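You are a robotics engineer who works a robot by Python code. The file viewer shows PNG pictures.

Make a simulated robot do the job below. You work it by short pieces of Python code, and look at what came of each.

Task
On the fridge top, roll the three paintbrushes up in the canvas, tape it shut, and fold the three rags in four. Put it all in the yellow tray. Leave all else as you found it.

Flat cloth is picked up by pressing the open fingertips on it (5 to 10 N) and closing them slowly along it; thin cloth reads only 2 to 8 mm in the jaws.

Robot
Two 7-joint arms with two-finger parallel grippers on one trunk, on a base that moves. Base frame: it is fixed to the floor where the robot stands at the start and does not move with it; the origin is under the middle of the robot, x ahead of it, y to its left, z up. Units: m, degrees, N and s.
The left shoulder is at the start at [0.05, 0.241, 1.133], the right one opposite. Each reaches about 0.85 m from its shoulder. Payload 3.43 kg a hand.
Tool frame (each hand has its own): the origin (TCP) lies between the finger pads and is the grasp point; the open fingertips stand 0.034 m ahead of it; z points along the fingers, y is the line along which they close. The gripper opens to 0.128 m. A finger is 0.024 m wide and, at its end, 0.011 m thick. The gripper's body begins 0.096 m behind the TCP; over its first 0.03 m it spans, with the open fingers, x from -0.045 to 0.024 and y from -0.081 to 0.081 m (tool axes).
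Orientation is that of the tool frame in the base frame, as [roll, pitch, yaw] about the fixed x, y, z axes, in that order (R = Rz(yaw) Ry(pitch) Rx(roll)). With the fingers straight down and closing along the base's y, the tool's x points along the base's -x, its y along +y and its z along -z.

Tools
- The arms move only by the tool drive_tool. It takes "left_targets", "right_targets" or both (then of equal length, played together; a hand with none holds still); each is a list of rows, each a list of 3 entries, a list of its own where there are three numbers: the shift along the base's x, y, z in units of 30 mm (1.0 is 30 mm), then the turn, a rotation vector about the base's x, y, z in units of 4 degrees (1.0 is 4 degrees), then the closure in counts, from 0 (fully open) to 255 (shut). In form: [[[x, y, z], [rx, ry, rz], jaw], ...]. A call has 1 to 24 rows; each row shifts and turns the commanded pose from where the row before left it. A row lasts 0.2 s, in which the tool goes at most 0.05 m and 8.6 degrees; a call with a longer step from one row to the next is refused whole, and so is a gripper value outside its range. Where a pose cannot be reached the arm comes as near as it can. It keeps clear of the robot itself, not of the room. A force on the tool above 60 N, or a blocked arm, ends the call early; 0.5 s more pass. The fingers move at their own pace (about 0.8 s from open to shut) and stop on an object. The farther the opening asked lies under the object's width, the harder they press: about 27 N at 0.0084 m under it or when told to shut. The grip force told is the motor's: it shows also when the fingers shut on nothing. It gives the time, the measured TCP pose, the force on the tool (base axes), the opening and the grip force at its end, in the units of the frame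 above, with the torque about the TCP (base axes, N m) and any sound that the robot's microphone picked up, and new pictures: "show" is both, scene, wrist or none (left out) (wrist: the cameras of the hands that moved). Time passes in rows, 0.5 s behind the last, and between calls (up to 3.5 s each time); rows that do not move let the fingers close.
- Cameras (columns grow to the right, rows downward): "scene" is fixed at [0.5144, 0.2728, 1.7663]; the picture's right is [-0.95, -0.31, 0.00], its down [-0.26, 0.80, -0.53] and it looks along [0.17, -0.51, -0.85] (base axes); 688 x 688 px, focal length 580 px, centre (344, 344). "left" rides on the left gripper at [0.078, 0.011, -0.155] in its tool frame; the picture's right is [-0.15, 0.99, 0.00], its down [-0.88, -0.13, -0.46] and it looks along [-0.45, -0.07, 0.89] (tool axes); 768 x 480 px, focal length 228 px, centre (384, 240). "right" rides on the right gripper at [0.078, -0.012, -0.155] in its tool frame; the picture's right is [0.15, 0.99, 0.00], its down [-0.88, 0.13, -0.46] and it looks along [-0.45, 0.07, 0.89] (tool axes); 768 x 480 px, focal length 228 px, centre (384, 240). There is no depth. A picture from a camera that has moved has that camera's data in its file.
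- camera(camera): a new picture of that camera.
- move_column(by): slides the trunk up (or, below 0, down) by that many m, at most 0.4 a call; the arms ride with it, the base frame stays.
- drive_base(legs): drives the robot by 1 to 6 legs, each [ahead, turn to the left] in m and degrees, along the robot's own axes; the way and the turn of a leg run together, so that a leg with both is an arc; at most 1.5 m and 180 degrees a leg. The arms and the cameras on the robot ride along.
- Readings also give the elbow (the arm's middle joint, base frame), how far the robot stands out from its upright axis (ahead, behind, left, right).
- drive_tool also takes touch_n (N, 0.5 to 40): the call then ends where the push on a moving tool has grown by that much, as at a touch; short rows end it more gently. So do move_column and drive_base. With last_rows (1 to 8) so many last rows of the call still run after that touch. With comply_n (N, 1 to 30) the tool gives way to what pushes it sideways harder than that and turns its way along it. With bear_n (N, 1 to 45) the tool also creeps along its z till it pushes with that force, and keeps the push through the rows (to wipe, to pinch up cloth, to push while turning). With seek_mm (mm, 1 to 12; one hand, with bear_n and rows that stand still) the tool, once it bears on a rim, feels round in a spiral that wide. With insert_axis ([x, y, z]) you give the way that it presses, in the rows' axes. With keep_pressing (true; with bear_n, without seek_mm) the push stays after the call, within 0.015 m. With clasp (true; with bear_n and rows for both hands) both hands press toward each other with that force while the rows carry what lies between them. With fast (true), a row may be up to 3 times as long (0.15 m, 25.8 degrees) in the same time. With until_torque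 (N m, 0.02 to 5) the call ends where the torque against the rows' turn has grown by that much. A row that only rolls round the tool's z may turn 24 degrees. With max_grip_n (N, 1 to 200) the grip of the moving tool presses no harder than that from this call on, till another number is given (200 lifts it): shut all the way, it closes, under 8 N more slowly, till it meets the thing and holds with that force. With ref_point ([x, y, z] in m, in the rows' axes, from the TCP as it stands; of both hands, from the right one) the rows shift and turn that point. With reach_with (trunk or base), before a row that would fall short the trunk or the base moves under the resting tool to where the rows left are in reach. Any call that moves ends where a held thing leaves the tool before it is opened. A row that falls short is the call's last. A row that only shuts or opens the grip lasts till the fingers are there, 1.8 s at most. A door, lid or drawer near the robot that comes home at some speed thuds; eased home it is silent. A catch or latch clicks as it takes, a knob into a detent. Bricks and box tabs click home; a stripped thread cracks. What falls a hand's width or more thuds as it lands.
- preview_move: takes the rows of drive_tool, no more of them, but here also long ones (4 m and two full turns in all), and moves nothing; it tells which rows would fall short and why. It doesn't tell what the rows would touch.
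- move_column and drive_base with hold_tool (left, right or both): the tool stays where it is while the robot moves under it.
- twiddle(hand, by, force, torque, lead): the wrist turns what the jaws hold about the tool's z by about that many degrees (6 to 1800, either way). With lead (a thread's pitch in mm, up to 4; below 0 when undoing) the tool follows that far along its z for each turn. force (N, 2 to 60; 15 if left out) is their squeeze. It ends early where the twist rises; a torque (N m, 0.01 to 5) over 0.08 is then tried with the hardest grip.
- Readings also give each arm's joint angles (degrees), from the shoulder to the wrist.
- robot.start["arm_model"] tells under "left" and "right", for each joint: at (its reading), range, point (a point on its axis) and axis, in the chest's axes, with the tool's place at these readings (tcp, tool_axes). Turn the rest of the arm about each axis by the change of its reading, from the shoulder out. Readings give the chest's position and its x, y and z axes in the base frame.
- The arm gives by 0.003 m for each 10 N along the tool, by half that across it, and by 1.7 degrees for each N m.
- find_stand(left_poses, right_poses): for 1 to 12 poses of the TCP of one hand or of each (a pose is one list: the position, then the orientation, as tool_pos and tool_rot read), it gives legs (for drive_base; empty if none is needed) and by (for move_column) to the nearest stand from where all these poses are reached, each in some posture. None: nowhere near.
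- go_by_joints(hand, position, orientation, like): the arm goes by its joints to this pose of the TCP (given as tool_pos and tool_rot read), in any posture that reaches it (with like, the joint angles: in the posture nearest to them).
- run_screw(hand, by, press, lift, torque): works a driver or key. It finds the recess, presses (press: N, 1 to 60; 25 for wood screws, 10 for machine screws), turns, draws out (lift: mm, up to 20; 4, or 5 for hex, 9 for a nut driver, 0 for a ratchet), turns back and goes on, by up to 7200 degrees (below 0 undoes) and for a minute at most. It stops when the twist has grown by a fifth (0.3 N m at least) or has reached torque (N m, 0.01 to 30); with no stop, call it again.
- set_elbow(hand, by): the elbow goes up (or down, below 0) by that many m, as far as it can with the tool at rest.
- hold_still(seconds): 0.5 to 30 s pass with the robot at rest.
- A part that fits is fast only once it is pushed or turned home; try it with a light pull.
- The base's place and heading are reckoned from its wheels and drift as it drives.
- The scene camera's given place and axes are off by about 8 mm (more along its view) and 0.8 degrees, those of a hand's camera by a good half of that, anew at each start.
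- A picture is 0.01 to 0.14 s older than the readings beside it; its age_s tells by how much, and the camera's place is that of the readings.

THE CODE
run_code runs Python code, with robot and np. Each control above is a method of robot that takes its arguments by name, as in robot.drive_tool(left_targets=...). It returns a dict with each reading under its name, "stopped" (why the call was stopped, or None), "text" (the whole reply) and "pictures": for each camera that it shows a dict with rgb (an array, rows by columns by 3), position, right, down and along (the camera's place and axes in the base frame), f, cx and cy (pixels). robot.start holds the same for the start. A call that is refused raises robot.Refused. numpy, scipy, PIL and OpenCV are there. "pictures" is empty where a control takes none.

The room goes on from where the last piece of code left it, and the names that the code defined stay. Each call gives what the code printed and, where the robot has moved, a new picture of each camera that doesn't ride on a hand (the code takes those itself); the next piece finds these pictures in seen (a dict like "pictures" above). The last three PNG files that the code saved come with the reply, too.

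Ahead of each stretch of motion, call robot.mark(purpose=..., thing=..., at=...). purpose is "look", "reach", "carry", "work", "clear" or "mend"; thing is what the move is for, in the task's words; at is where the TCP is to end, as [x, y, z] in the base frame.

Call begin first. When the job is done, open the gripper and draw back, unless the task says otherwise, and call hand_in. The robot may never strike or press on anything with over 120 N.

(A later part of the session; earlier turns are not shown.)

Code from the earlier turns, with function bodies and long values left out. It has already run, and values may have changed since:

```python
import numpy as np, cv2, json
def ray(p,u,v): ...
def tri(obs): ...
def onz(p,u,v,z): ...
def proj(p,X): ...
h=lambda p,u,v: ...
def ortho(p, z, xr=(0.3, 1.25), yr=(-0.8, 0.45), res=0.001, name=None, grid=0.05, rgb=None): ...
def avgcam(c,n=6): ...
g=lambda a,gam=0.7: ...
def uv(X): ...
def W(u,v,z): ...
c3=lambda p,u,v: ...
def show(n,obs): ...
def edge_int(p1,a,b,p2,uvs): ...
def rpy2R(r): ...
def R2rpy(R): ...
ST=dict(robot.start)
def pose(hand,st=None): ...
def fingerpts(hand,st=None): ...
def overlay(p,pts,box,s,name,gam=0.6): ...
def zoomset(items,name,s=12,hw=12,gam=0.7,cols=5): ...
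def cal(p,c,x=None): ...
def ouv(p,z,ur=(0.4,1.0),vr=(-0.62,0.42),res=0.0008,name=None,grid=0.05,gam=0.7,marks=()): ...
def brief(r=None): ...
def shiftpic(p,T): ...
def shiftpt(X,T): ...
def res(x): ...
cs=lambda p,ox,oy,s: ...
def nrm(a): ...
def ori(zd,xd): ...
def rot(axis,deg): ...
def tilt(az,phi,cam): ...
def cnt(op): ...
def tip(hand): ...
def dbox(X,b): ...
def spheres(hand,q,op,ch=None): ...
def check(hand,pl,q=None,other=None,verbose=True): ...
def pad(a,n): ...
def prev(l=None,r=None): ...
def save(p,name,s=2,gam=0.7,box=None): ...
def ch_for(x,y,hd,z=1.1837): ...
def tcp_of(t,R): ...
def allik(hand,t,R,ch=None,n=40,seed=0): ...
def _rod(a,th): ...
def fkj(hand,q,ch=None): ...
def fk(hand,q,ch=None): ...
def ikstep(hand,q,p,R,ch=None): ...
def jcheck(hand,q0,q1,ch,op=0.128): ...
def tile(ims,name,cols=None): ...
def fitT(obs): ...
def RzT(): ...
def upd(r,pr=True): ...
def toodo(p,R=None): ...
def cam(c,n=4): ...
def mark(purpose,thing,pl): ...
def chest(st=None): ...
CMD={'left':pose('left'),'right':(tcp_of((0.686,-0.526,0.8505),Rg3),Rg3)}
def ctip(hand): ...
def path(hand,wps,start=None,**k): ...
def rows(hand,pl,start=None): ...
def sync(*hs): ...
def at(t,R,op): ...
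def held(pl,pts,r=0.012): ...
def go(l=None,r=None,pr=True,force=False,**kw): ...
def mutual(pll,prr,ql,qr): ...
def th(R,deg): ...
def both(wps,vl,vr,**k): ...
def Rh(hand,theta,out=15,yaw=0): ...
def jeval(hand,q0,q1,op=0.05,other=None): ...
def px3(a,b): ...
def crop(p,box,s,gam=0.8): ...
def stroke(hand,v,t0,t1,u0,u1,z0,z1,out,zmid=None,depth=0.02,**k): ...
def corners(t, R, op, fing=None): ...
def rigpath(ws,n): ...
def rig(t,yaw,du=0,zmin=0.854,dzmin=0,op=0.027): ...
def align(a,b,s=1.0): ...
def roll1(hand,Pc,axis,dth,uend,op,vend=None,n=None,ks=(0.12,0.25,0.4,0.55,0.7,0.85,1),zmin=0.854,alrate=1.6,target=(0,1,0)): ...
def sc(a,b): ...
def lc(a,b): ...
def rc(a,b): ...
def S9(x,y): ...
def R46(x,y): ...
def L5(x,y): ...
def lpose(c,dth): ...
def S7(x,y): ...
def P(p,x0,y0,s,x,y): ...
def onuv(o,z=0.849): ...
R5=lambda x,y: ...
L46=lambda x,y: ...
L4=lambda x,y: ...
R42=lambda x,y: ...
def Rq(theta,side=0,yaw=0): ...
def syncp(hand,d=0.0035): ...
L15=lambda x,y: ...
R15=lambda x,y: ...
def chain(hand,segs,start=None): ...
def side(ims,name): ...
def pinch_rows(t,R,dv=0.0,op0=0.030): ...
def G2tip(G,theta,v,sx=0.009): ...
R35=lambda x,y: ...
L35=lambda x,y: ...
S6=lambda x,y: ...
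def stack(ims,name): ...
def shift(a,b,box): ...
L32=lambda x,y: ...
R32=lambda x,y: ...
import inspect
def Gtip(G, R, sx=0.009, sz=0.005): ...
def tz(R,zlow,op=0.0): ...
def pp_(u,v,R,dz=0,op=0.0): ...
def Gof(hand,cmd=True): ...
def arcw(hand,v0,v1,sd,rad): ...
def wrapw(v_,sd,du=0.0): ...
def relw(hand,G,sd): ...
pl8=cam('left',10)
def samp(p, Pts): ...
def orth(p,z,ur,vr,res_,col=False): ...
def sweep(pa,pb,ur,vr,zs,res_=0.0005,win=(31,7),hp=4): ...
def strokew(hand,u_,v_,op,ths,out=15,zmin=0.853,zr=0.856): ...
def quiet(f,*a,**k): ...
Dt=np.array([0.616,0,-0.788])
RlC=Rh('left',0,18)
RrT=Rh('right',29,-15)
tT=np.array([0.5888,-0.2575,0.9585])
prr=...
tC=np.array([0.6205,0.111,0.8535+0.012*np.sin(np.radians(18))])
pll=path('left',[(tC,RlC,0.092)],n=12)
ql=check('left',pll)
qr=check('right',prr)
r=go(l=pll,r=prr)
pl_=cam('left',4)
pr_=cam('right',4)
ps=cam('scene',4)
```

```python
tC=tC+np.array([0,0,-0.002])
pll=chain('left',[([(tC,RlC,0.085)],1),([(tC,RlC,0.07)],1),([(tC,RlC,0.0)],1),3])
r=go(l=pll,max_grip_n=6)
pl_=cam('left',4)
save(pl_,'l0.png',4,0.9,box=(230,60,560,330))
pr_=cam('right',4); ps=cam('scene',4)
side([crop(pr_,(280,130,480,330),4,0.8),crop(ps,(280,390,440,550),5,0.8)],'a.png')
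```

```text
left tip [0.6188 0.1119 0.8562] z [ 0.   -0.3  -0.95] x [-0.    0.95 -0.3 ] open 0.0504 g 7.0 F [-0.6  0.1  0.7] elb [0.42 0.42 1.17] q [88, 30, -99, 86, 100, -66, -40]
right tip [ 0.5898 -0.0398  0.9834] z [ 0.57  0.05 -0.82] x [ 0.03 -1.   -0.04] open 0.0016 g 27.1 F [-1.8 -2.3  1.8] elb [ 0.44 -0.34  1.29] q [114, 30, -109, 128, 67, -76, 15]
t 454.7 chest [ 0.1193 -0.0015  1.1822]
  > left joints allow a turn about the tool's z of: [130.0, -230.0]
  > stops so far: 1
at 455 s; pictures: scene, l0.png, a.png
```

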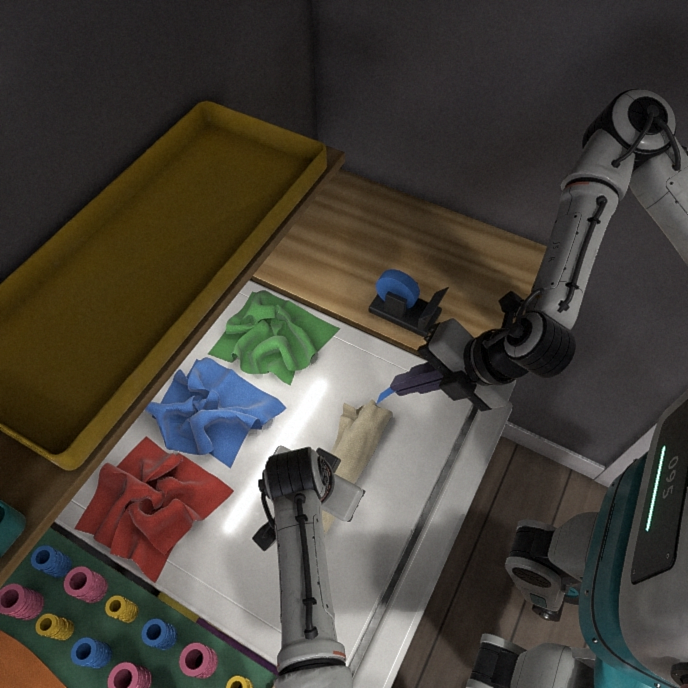

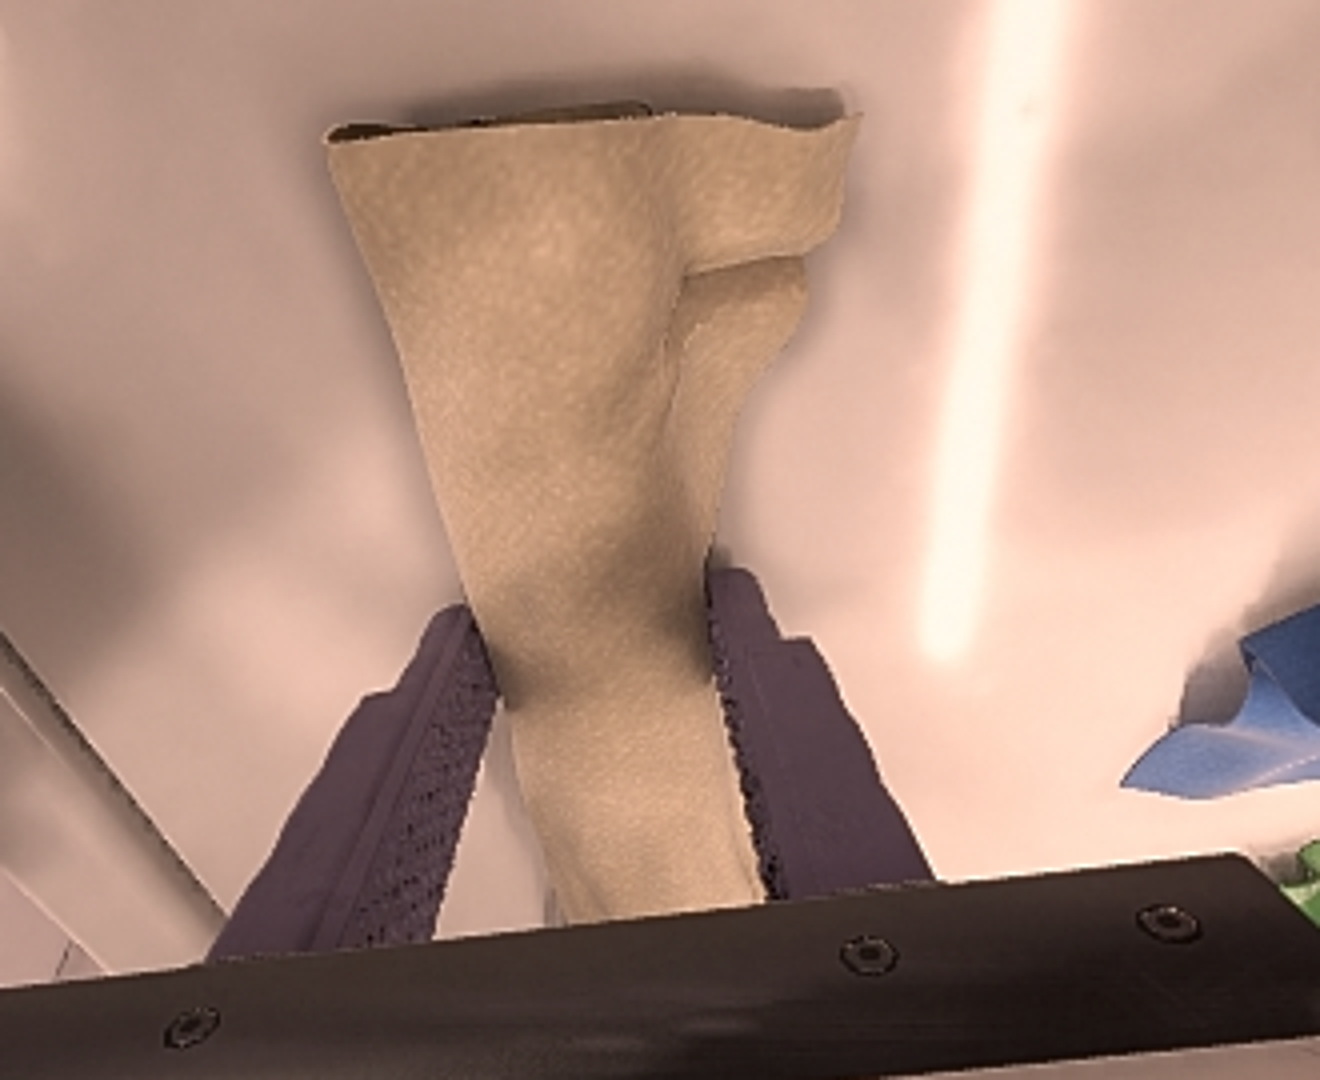

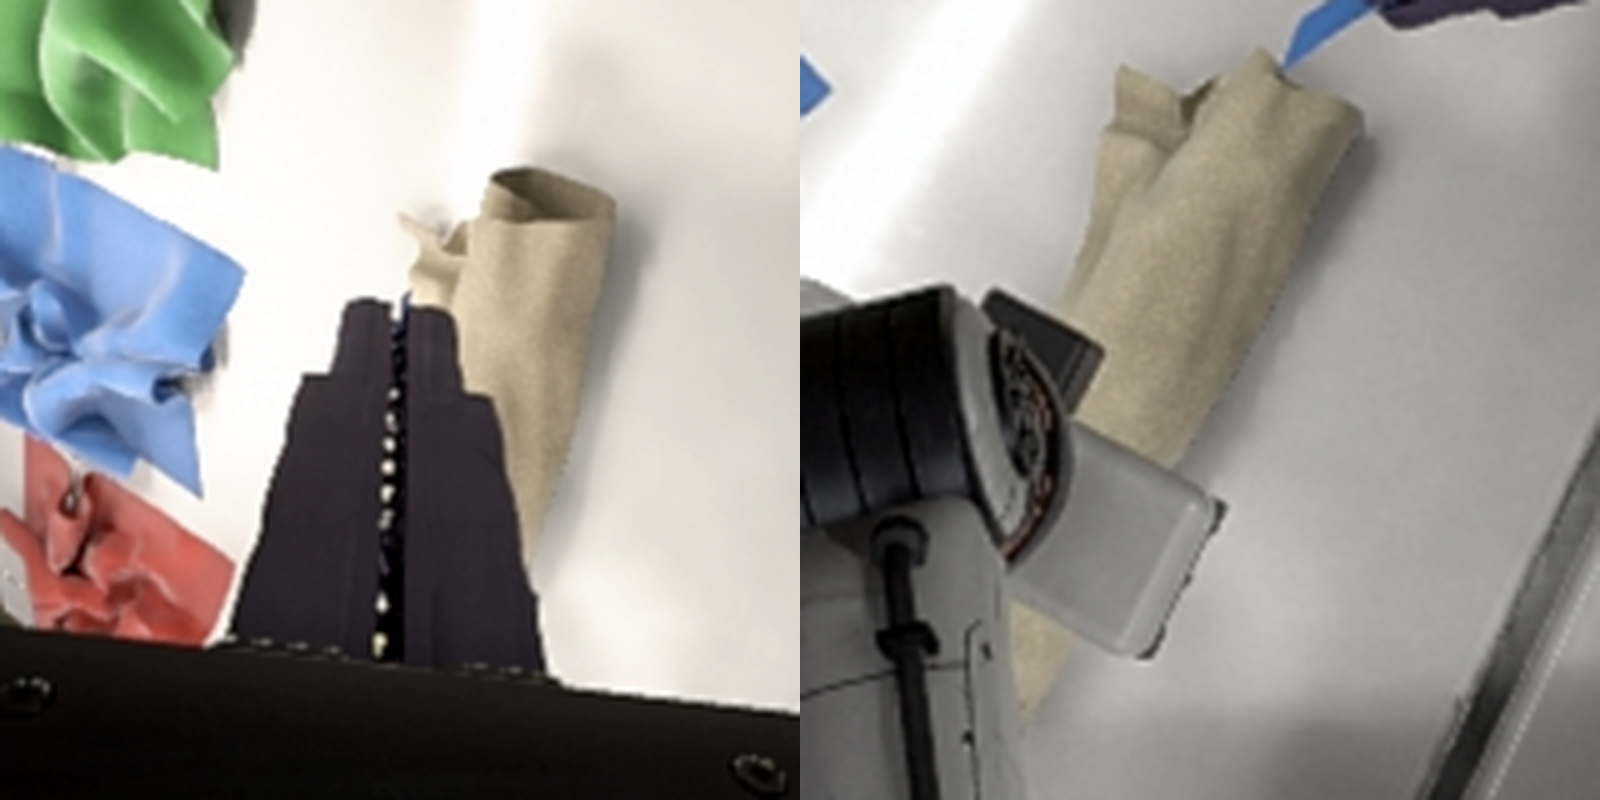

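```python
w=strokew('left',0.6205,0.111,0.0504,[8,18,30,45,58,67,74],out=18,zmin=0.8525,zr=0.855)
print([round(x[0][2],4) for x in w])
pll=path('left',w,n=18)
ql=check('left',pll)
prr=[CMD['right']+(0,)]*len(pll); qr,_=quiet(check,'right',prr); mutual(pll,prr,ql,qr)
print(robot.preview_move(left_targets=rows('left',pll))['text'][:600] if False else '')
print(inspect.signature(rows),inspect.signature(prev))
```

```text
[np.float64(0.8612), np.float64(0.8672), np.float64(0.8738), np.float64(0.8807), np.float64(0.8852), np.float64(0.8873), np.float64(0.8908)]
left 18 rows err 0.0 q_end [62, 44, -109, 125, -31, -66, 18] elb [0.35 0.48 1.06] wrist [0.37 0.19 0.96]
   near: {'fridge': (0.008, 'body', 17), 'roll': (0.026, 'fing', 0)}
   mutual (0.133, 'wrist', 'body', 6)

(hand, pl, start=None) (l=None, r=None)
at 455 s; pictures: none, as the robot has not moved
```

```python
side([crop(pl8,(440,0,768,330),2.4,0.9),crop(ps,(0,480,330,688),2.4,0.8)],'a.png')
save(pl_,'l.png',1.5,0.9)
print(quiet(prev,pll)[1][:800])
```

```text
preview: every row is in reach
at 455 s; pictures: scene, a.png, l.png
```

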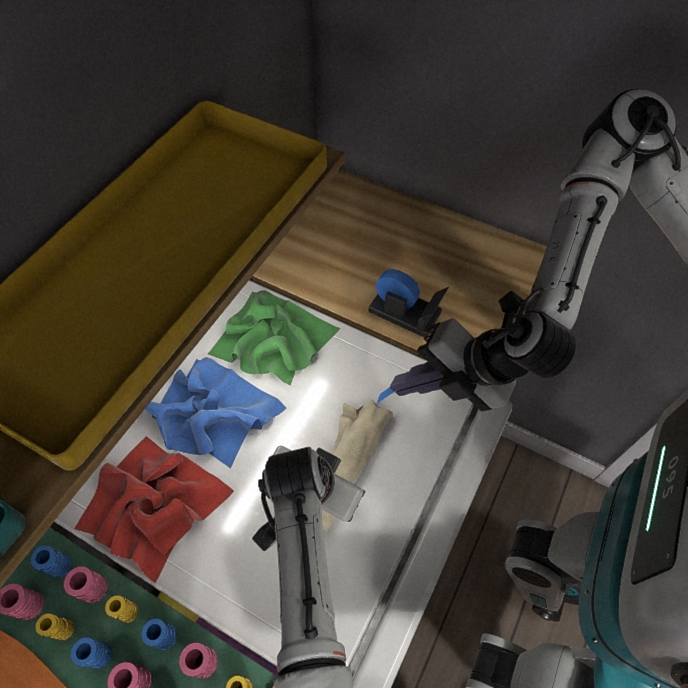

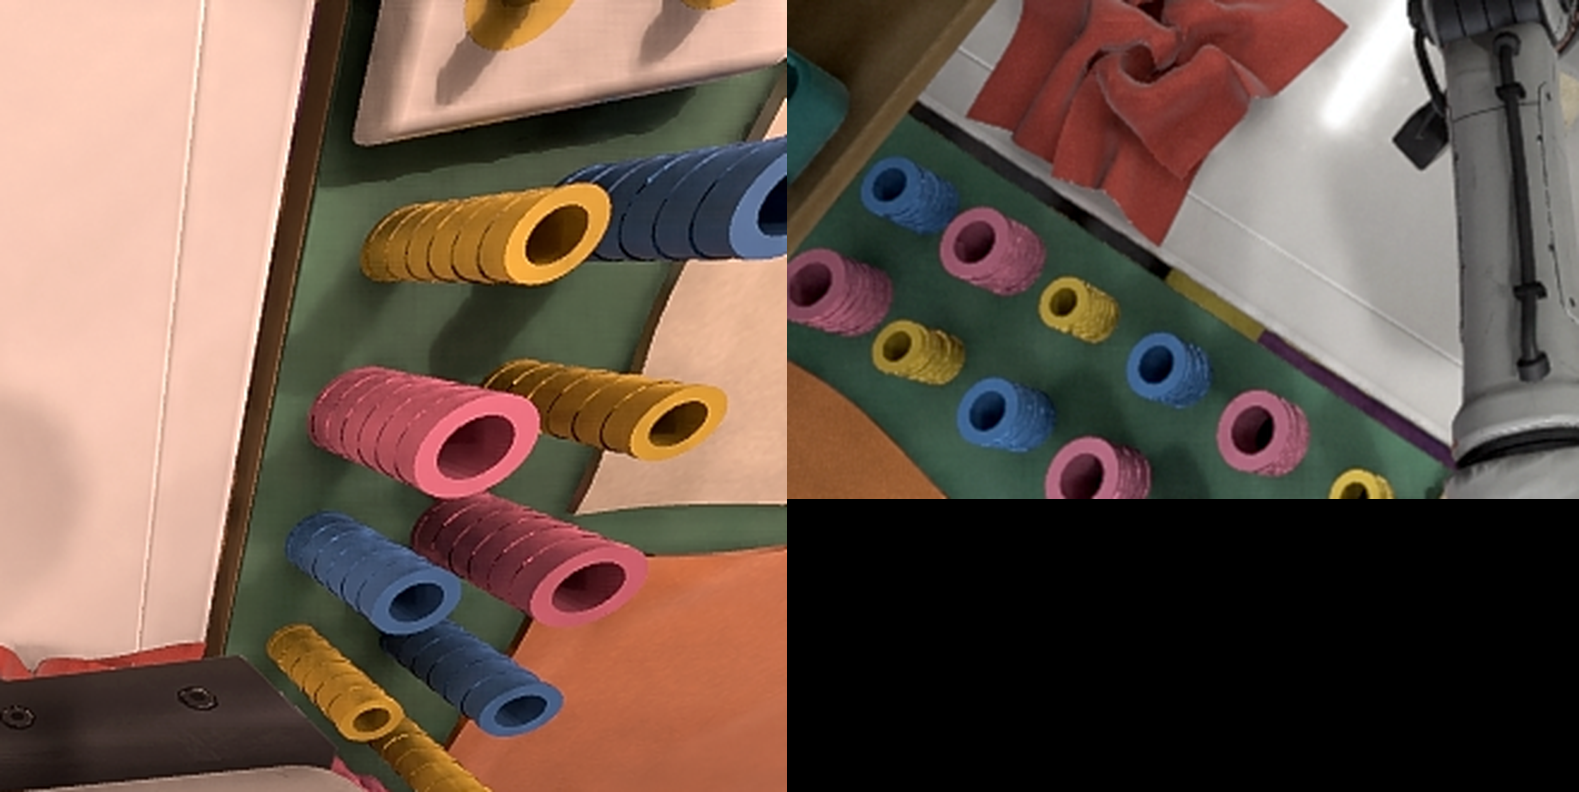

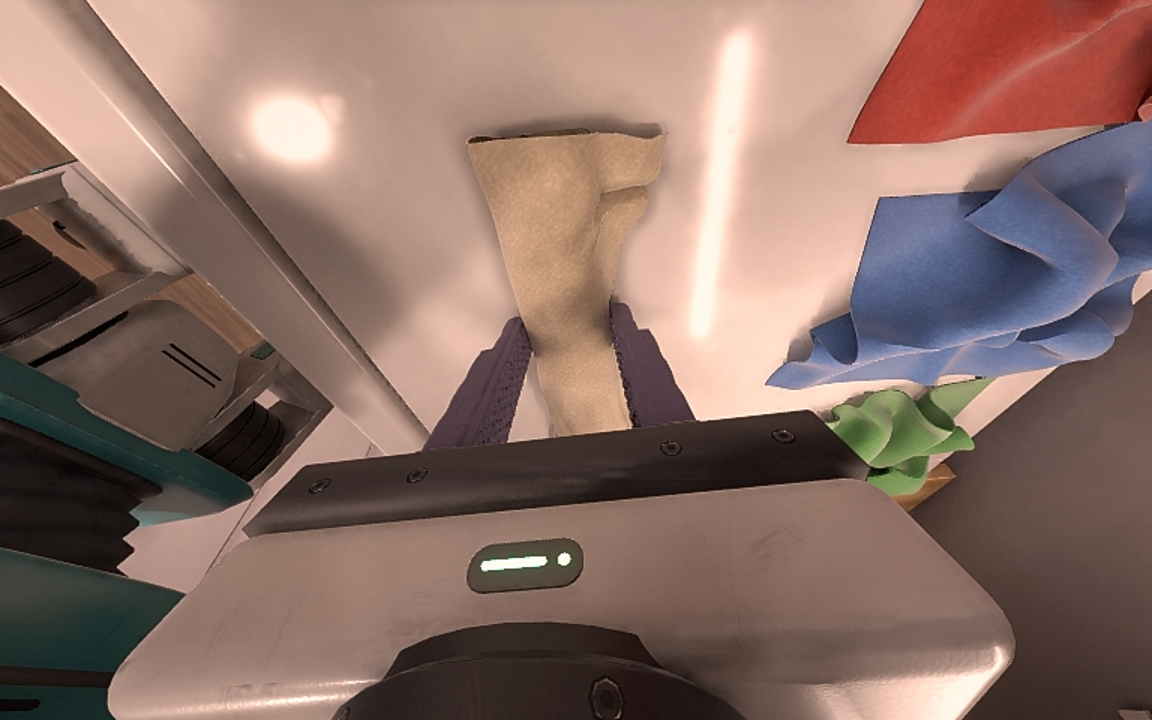

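```python
show('pink',[P(pl8,440,0,2.4,476,445),P(ps,0,480,2.4,1252-787,430)])
show('yellow',[P(pl8,440,0,2.4,557,235),P(ps,0,480,2.4,1358-787,497)])
```

```text
pink [0.7197 0.2876 0.9038] uv [0.6552 0.4139 0.9038] [0.0008, 0.0008]
yellow [0.6526 0.2974 0.9063] uv [0.5875 0.4113 0.9063] [0.0005, 0.0005]
at 455 s; pictures: none, as the robot has not moved
```

```python
mark('work','canvas roll',pll)
r=go(l=pll)
pl_=cam('left',4); pr_=cam('right',4); ps=cam('scene',4)
save(pl_,'l0.png',4,0.9,box=(230,60,560,330))
side([crop(pr_,(280,130,480,330),4,0.8),crop(ps,(280,390,440,550),5,0.8)],'a.png')
```

```text
left tip [0.6178 0.1117 0.8922] z [ 0.92 -0.3  -0.26] x [ 0.29  0.95 -0.09] open 0.049 g 4.1 F [-1.2  2.7 -1. ] elb [0.35 0.48 1.06] q [62, 44, -110, 125, -32, -67, 18]
right tip [ 0.5898 -0.0398  0.9834] z [ 0.57  0.05 -0.82] x [ 0.03 -1.   -0.04] open 0.0016 g 26.8 F [-1.8 -2.6  2. ] elb [ 0.44 -0.34  1.3 ] q [115, 30, -110, 128, 67, -76, 15]
t 458.6 chest [ 0.1193 -0.0015  1.1831]
  > left joints allow a turn about the tool's z of: [220.0, -260.0]
  > stops so far: 1
at 459 s; pictures: scene, l0.png, a.png
```

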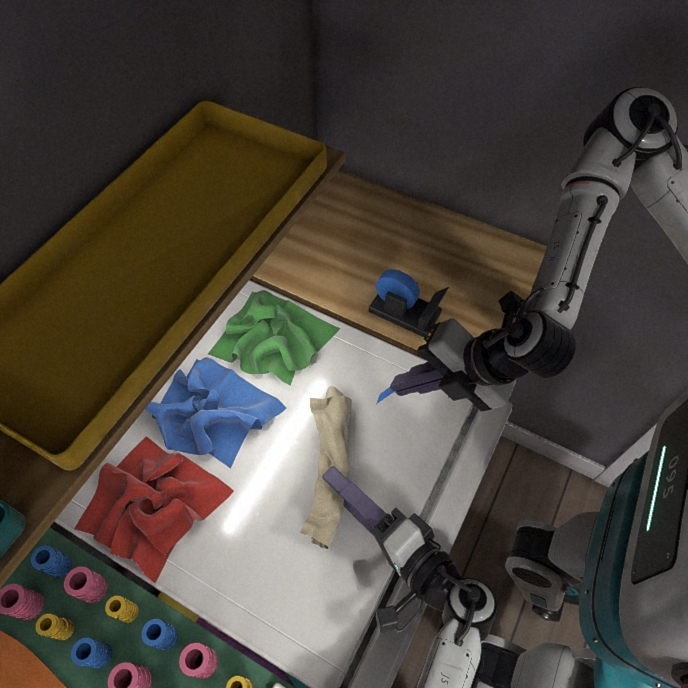

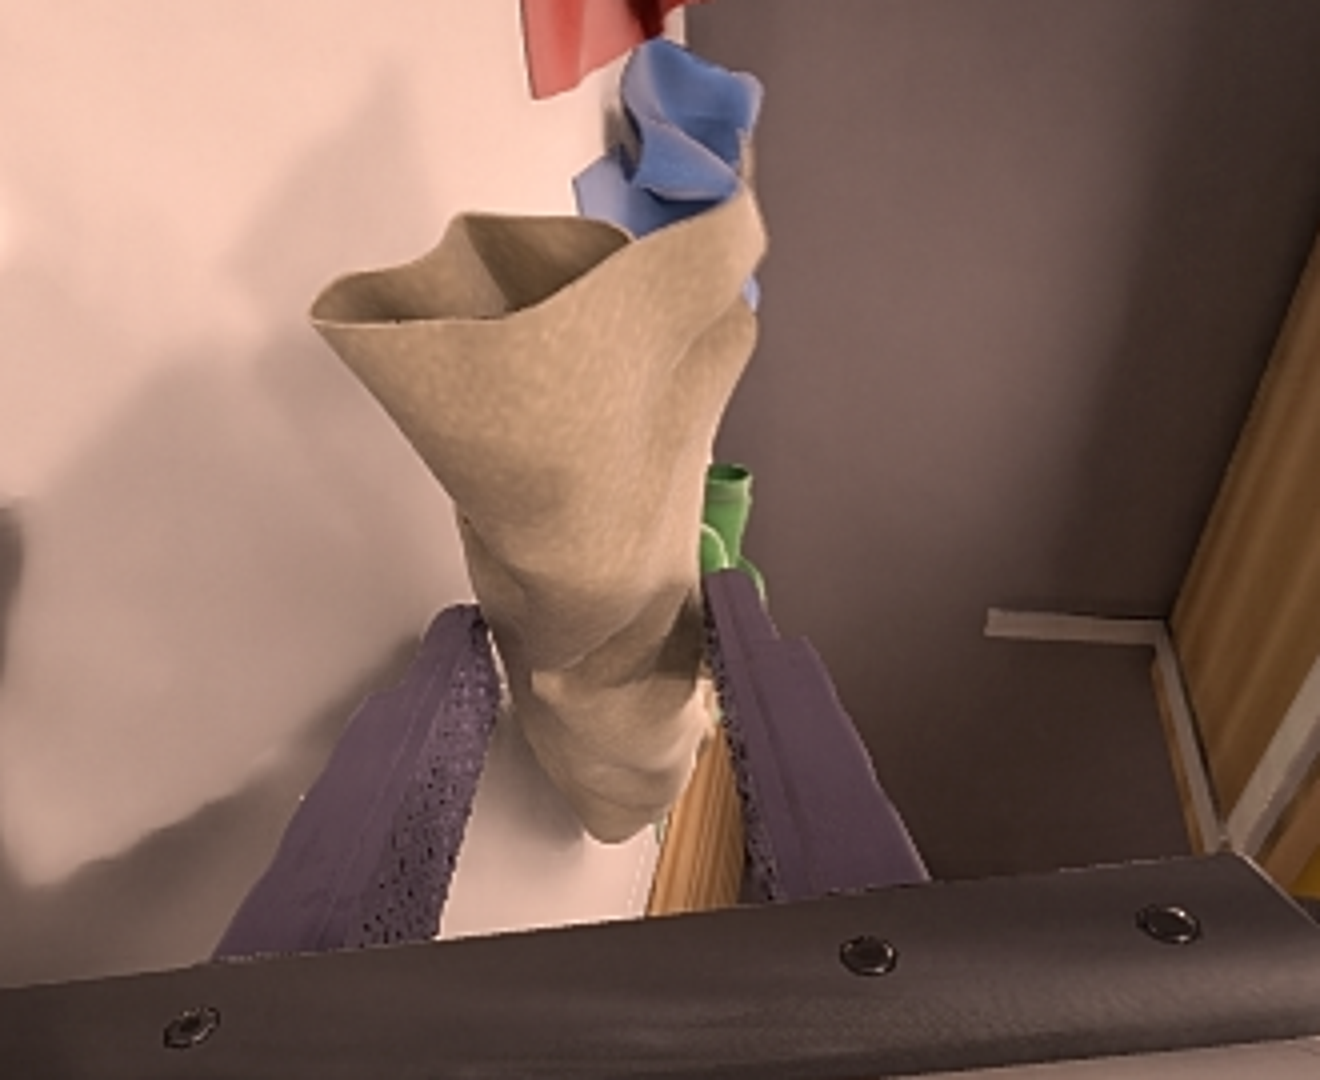

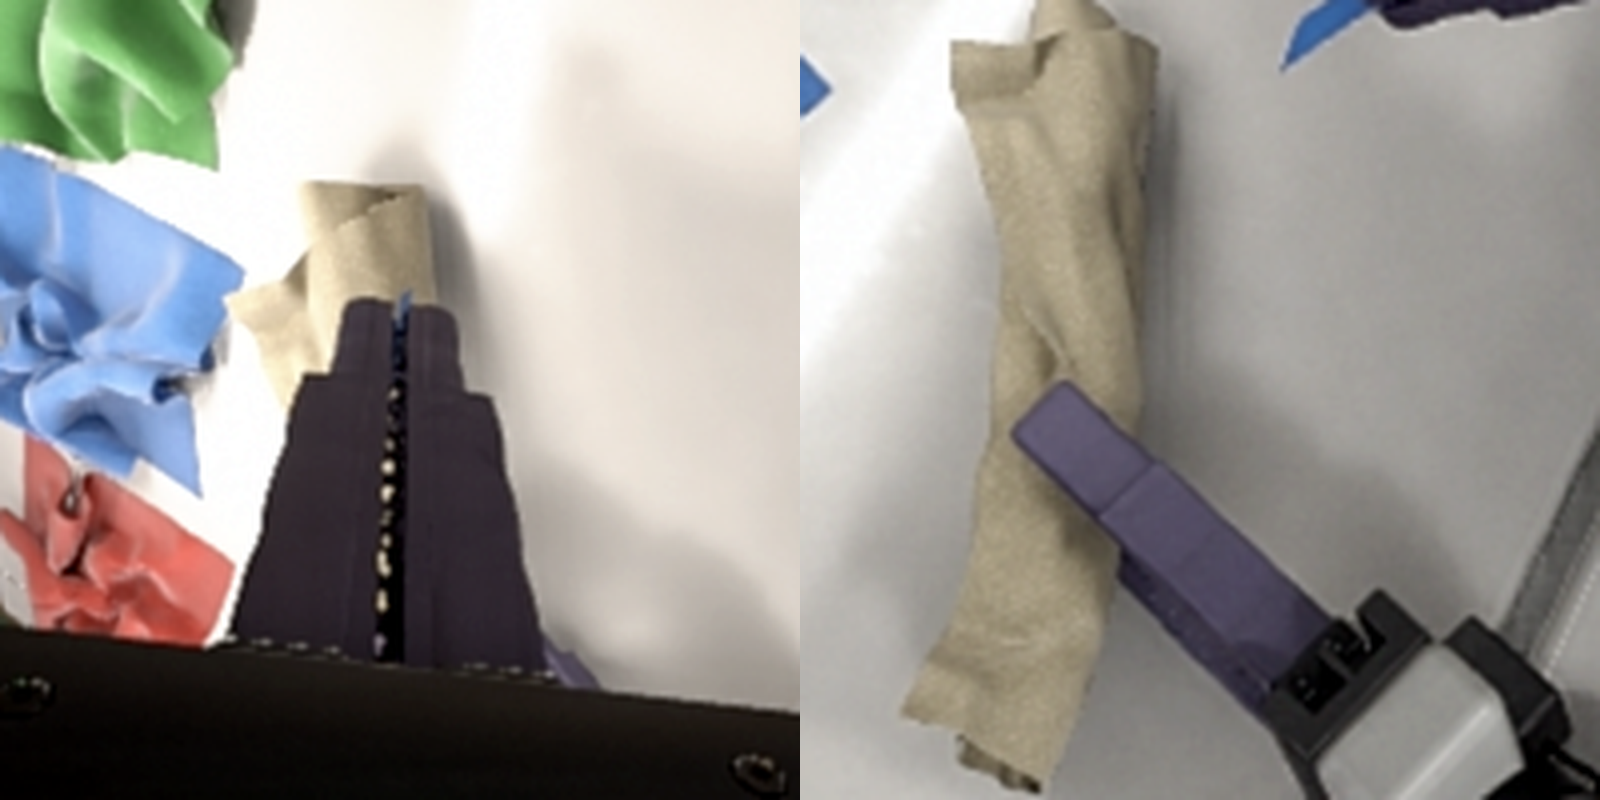

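```python
pl_=cam('left',10); ps=cam('scene',10); pr_=cam('right',10)
save(pl_,'l0.png',10,0.9,box=(320,170,440,290))
ouv(ps,0.885,(0.54,0.74),(-0.08,0.24),0.0003,'s.png',0.02,0.9)
save(pr_,'r.png',2,0.9)
print(ST['left_opening'],ST['left_grasp_force'])
```

```text
0.049 4.1
at 459 s; pictures: l0.png, s.png, r.png
```

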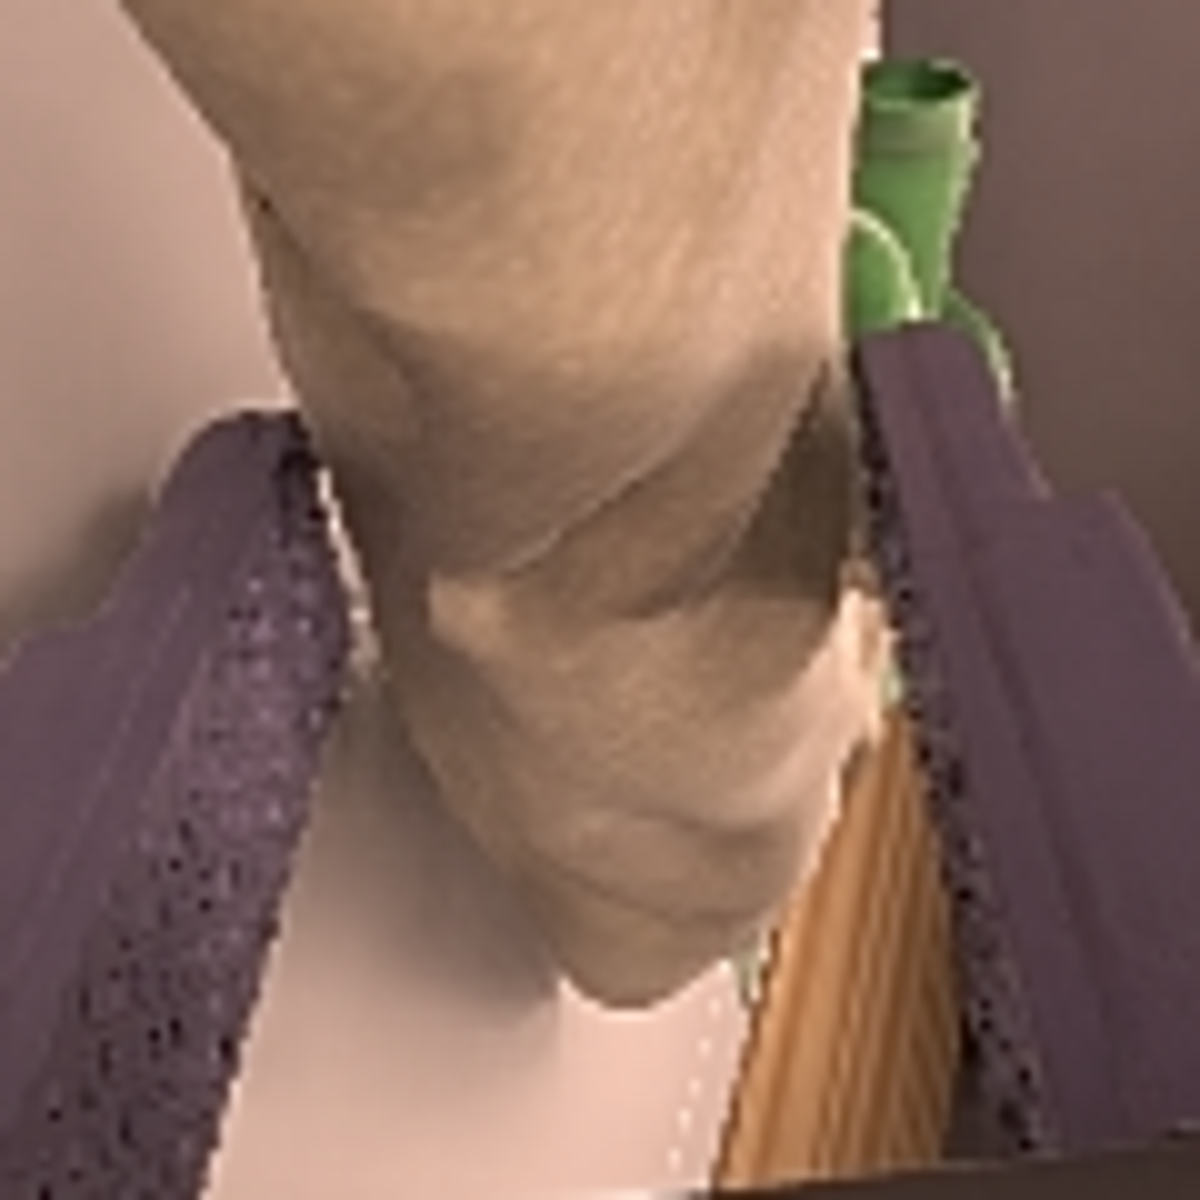

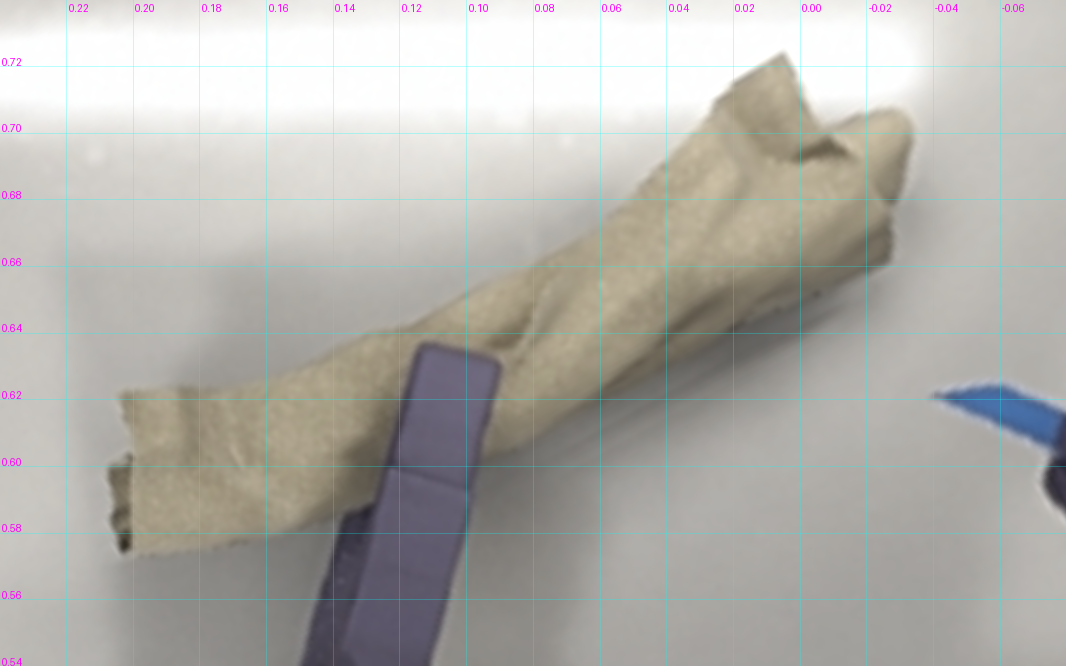

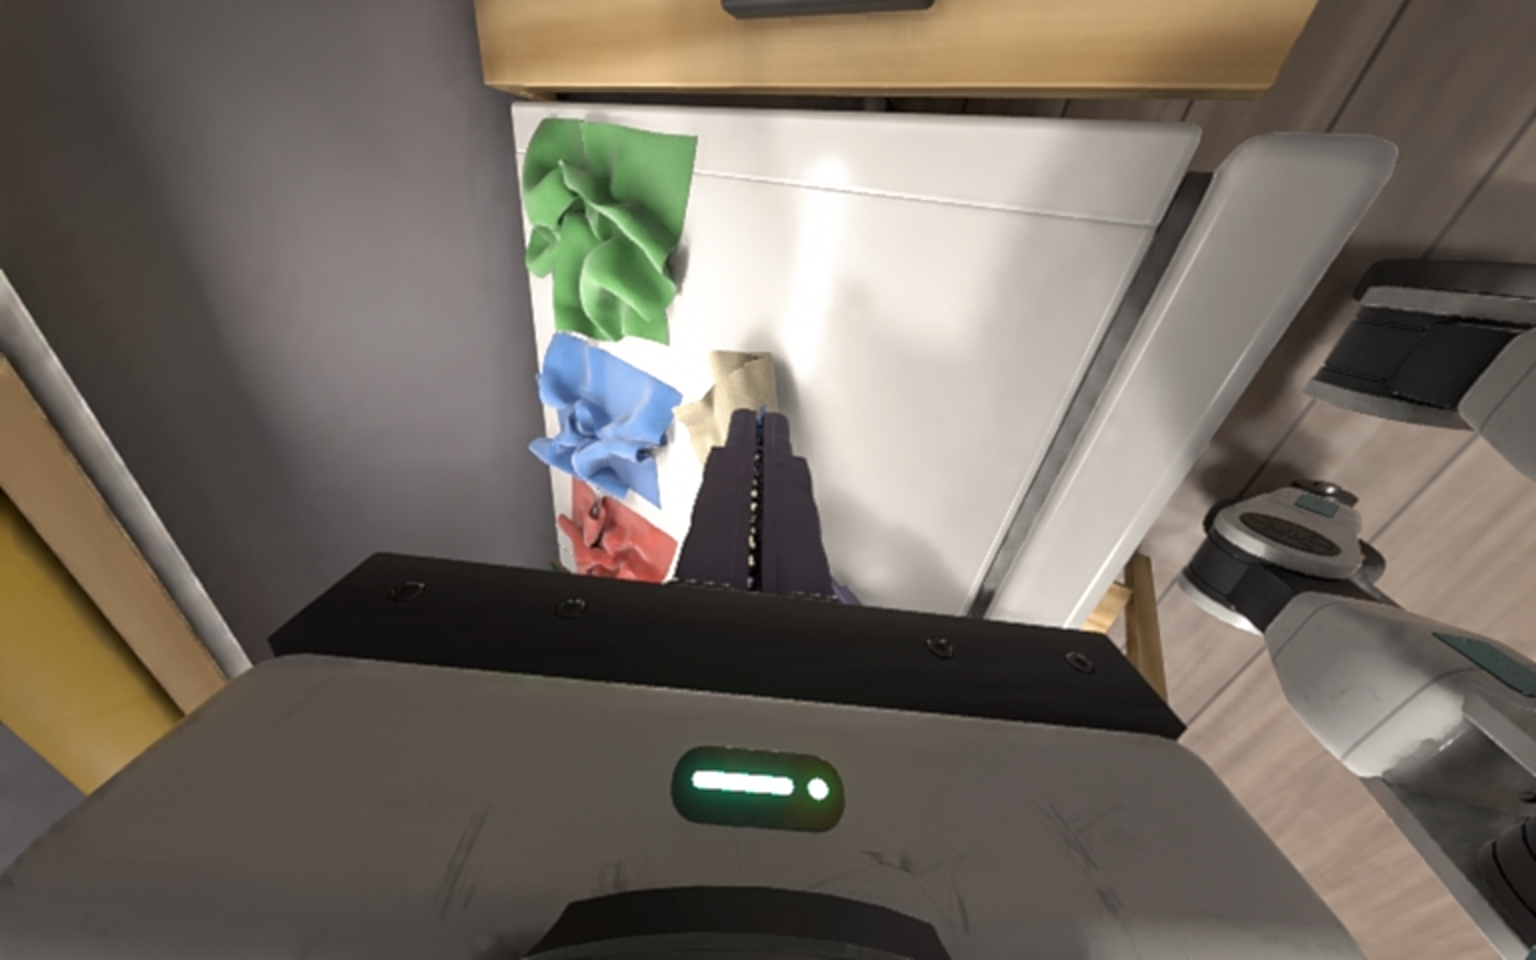

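```python
RrP=Rh('right',12,0,yaw=21)
prr=path('right',[(np.array([0.64,0.01,0.992]),Rh('right',24,2,yaw=10),0),(np.array([0.688,0.068,0.975]),RrP,0)],n=10)
qr=check('right',prr)
pll=[CMD['left']+(0,)]*len(prr); ql,_=quiet(check,'left',pll); mutual(pll,prr,ql,qr)
mark('carry','tape',prr)
r=go(r=prr)
pl_=cam('left',8); pr_=cam('right',10); ps=cam('scene',8)
save(pr_,'r.png',7,0.9,box=(340,120,520,290))
side([crop(pl_,(320,130,480,300),5,0.9),crop(ps,(270,380,430,550),5,0.8)],'a.png')
```

```text
right 10 rows err 0.0 q_end [105, 6, -103, 68, 100, -76, -47] elb [ 0.48 -0.21  1.26] wrist [0.64 0.05 1.24]
   near: {}
   mutual (0.141, 'body', 'body', 8)
left tip [0.6178 0.1114 0.8922] z [ 0.92 -0.3  -0.26] x [ 0.29  0.95 -0.09] open 0.049 g 4.1 F [-1.3  3.  -1.5] elb [0.35 0.48 1.06] q [62, 43, -110, 125, -32, -67, 18]
right tip [0.6878 0.0679 0.9736] z [ 0.2   0.07 -0.98] x [ 0.36 -0.93  0.01] open 0.0016 g 27.1 F [-1.7 -1.2  2.1] elb [ 0.48 -0.21  1.25] q [103, 6, -101, 68, 97, -78, -46]
t 461.3 chest [ 0.1192 -0.0016  1.1831]
  > right joints allow a turn about the tool's z of: [220.0, -120.0]
  > stops so far: 1
at 461 s; pictures: scene, r.png, a.png
```

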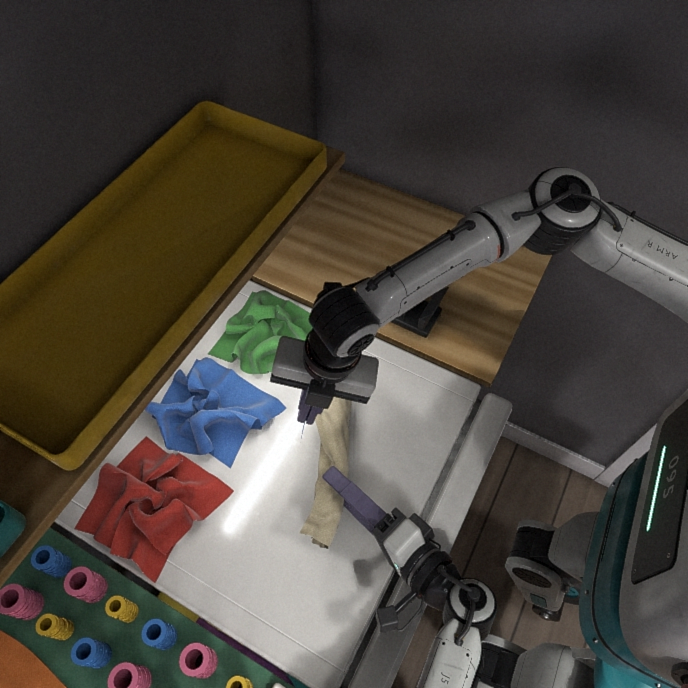

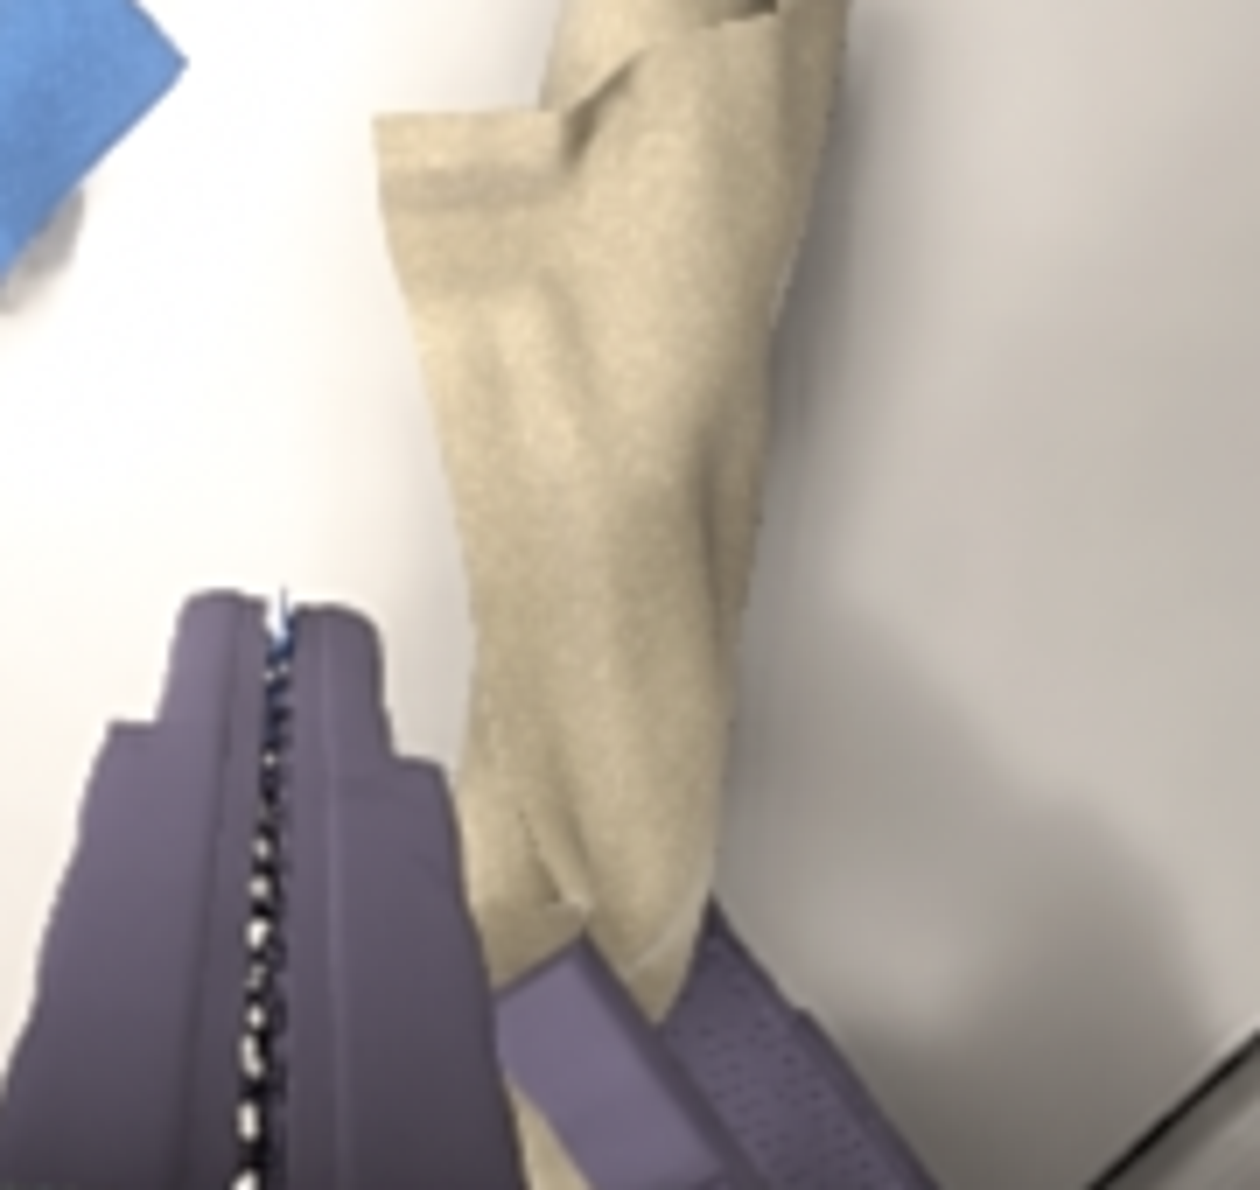

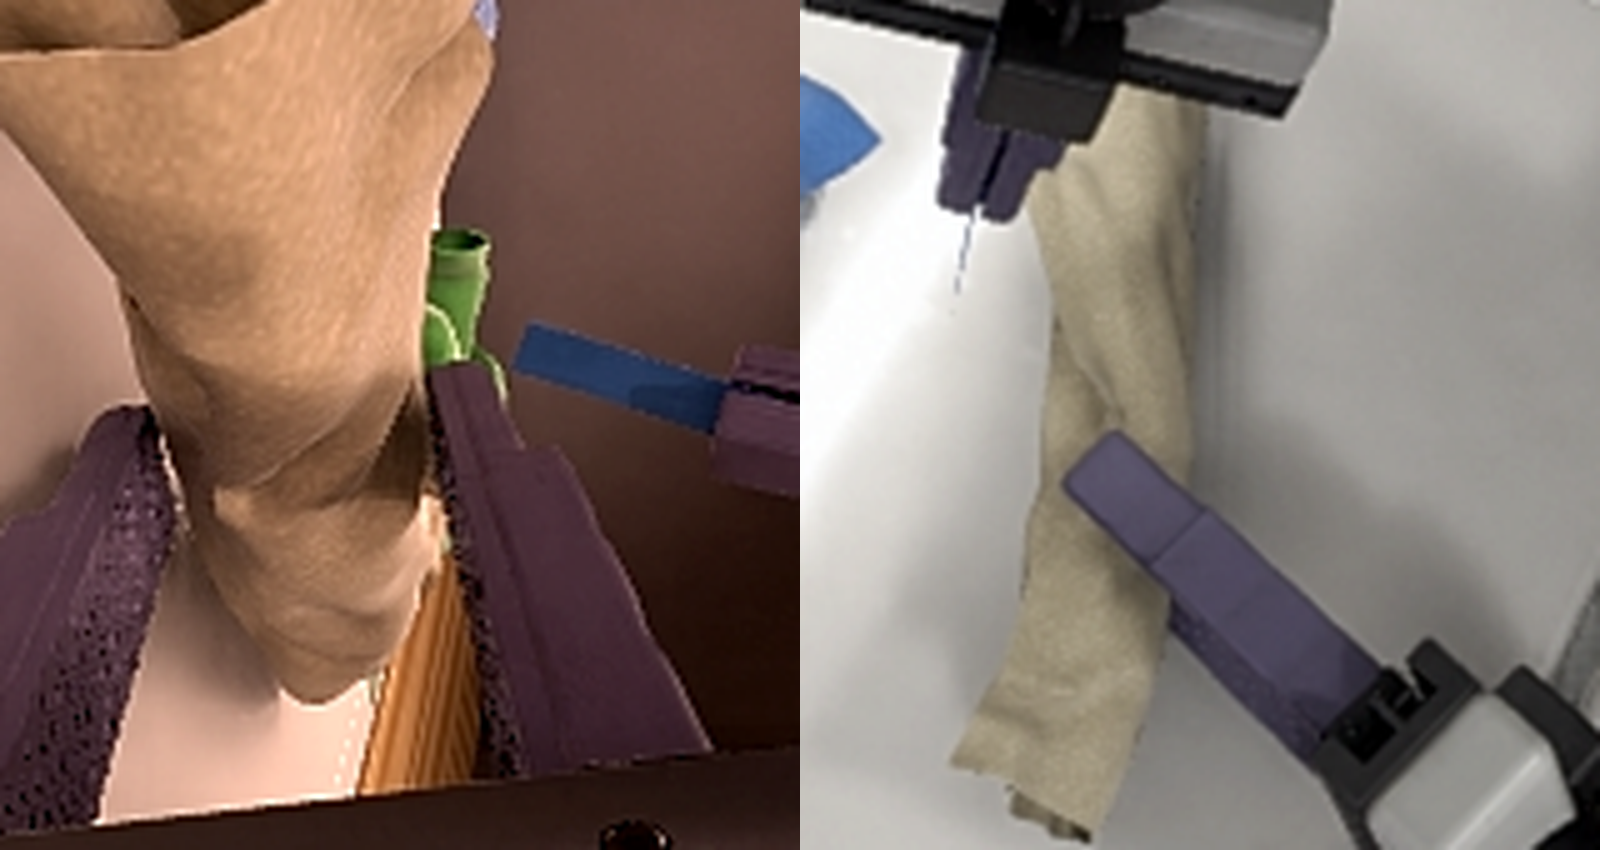

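```python
show('seam at finger',[P(pr_,340,120,7,582,908),P(ps,270,380,5,1120-800,418)])
show('seam dark',[P(pr_,340,120,7,540,850),P(ps,270,380,5,1098-800,382)])
show('seam start',[P(pr_,340,120,7,520,805),P(ps,270,380,5,1085-800,360)])
show('finger corner',[P(pr_,340,120,7,580,932),P(ps,270,380,5,1115-800,428)])
t_,R__=tip('left'); print(np.round(corners(t_,R__,0.049),4))
show('tape end',[P(pl_,320,130,5,520,345),P(ps,270,380,5,955-800,305)])
ouv(pr_,0.902,(0.58,0.74),(-0.04,0.16),0.0002,'r.png',0.01,1.2)
ouv(ps,0.902,(0.58,0.74),(-0.04,0.16),0.0002,'s.png',0.01,1.2)
```

```text
seam at finger [ 0.6337 -0.0193  0.9199] uv [0.6266 0.0965 0.9199] [0.001, 0.001]
seam dark [ 0.6439 -0.0272  0.9219] uv [0.6381 0.0906 0.9219] [0.0013, 0.0013]
seam start [ 0.65   -0.0329  0.9213] uv [0.6451 0.0861 0.9213] [0.0011, 0.0011]
finger corner [ 0.6331 -0.0155  0.9214] uv [0.6253 0.1001 0.9214] [0.0002, 0.0002]
[[0.6076 0.0998 0.8697]
 [0.6046 0.0997 0.8591]
 [0.5791 0.1075 0.8601]
 [0.6145 0.1226 0.8675]
 [0.6115 0.1225 0.857 ]
 [0.586  0.1304 0.8579]
 [0.621  0.1001 0.9168]
 [0.6241 0.1002 0.9274]
 [0.6019 0.1082 0.9399]
 [0.628  0.123  0.9146]
 [0.631  0.1231 0.9252]
 [0.6088 0.131  0.9377]]
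tape end [ 0.6914 -0.0381  0.9235] uv [0.6868 0.0885 0.9235] [0.0023, 0.0023]
at 461 s; pictures: r.png, s.png
```

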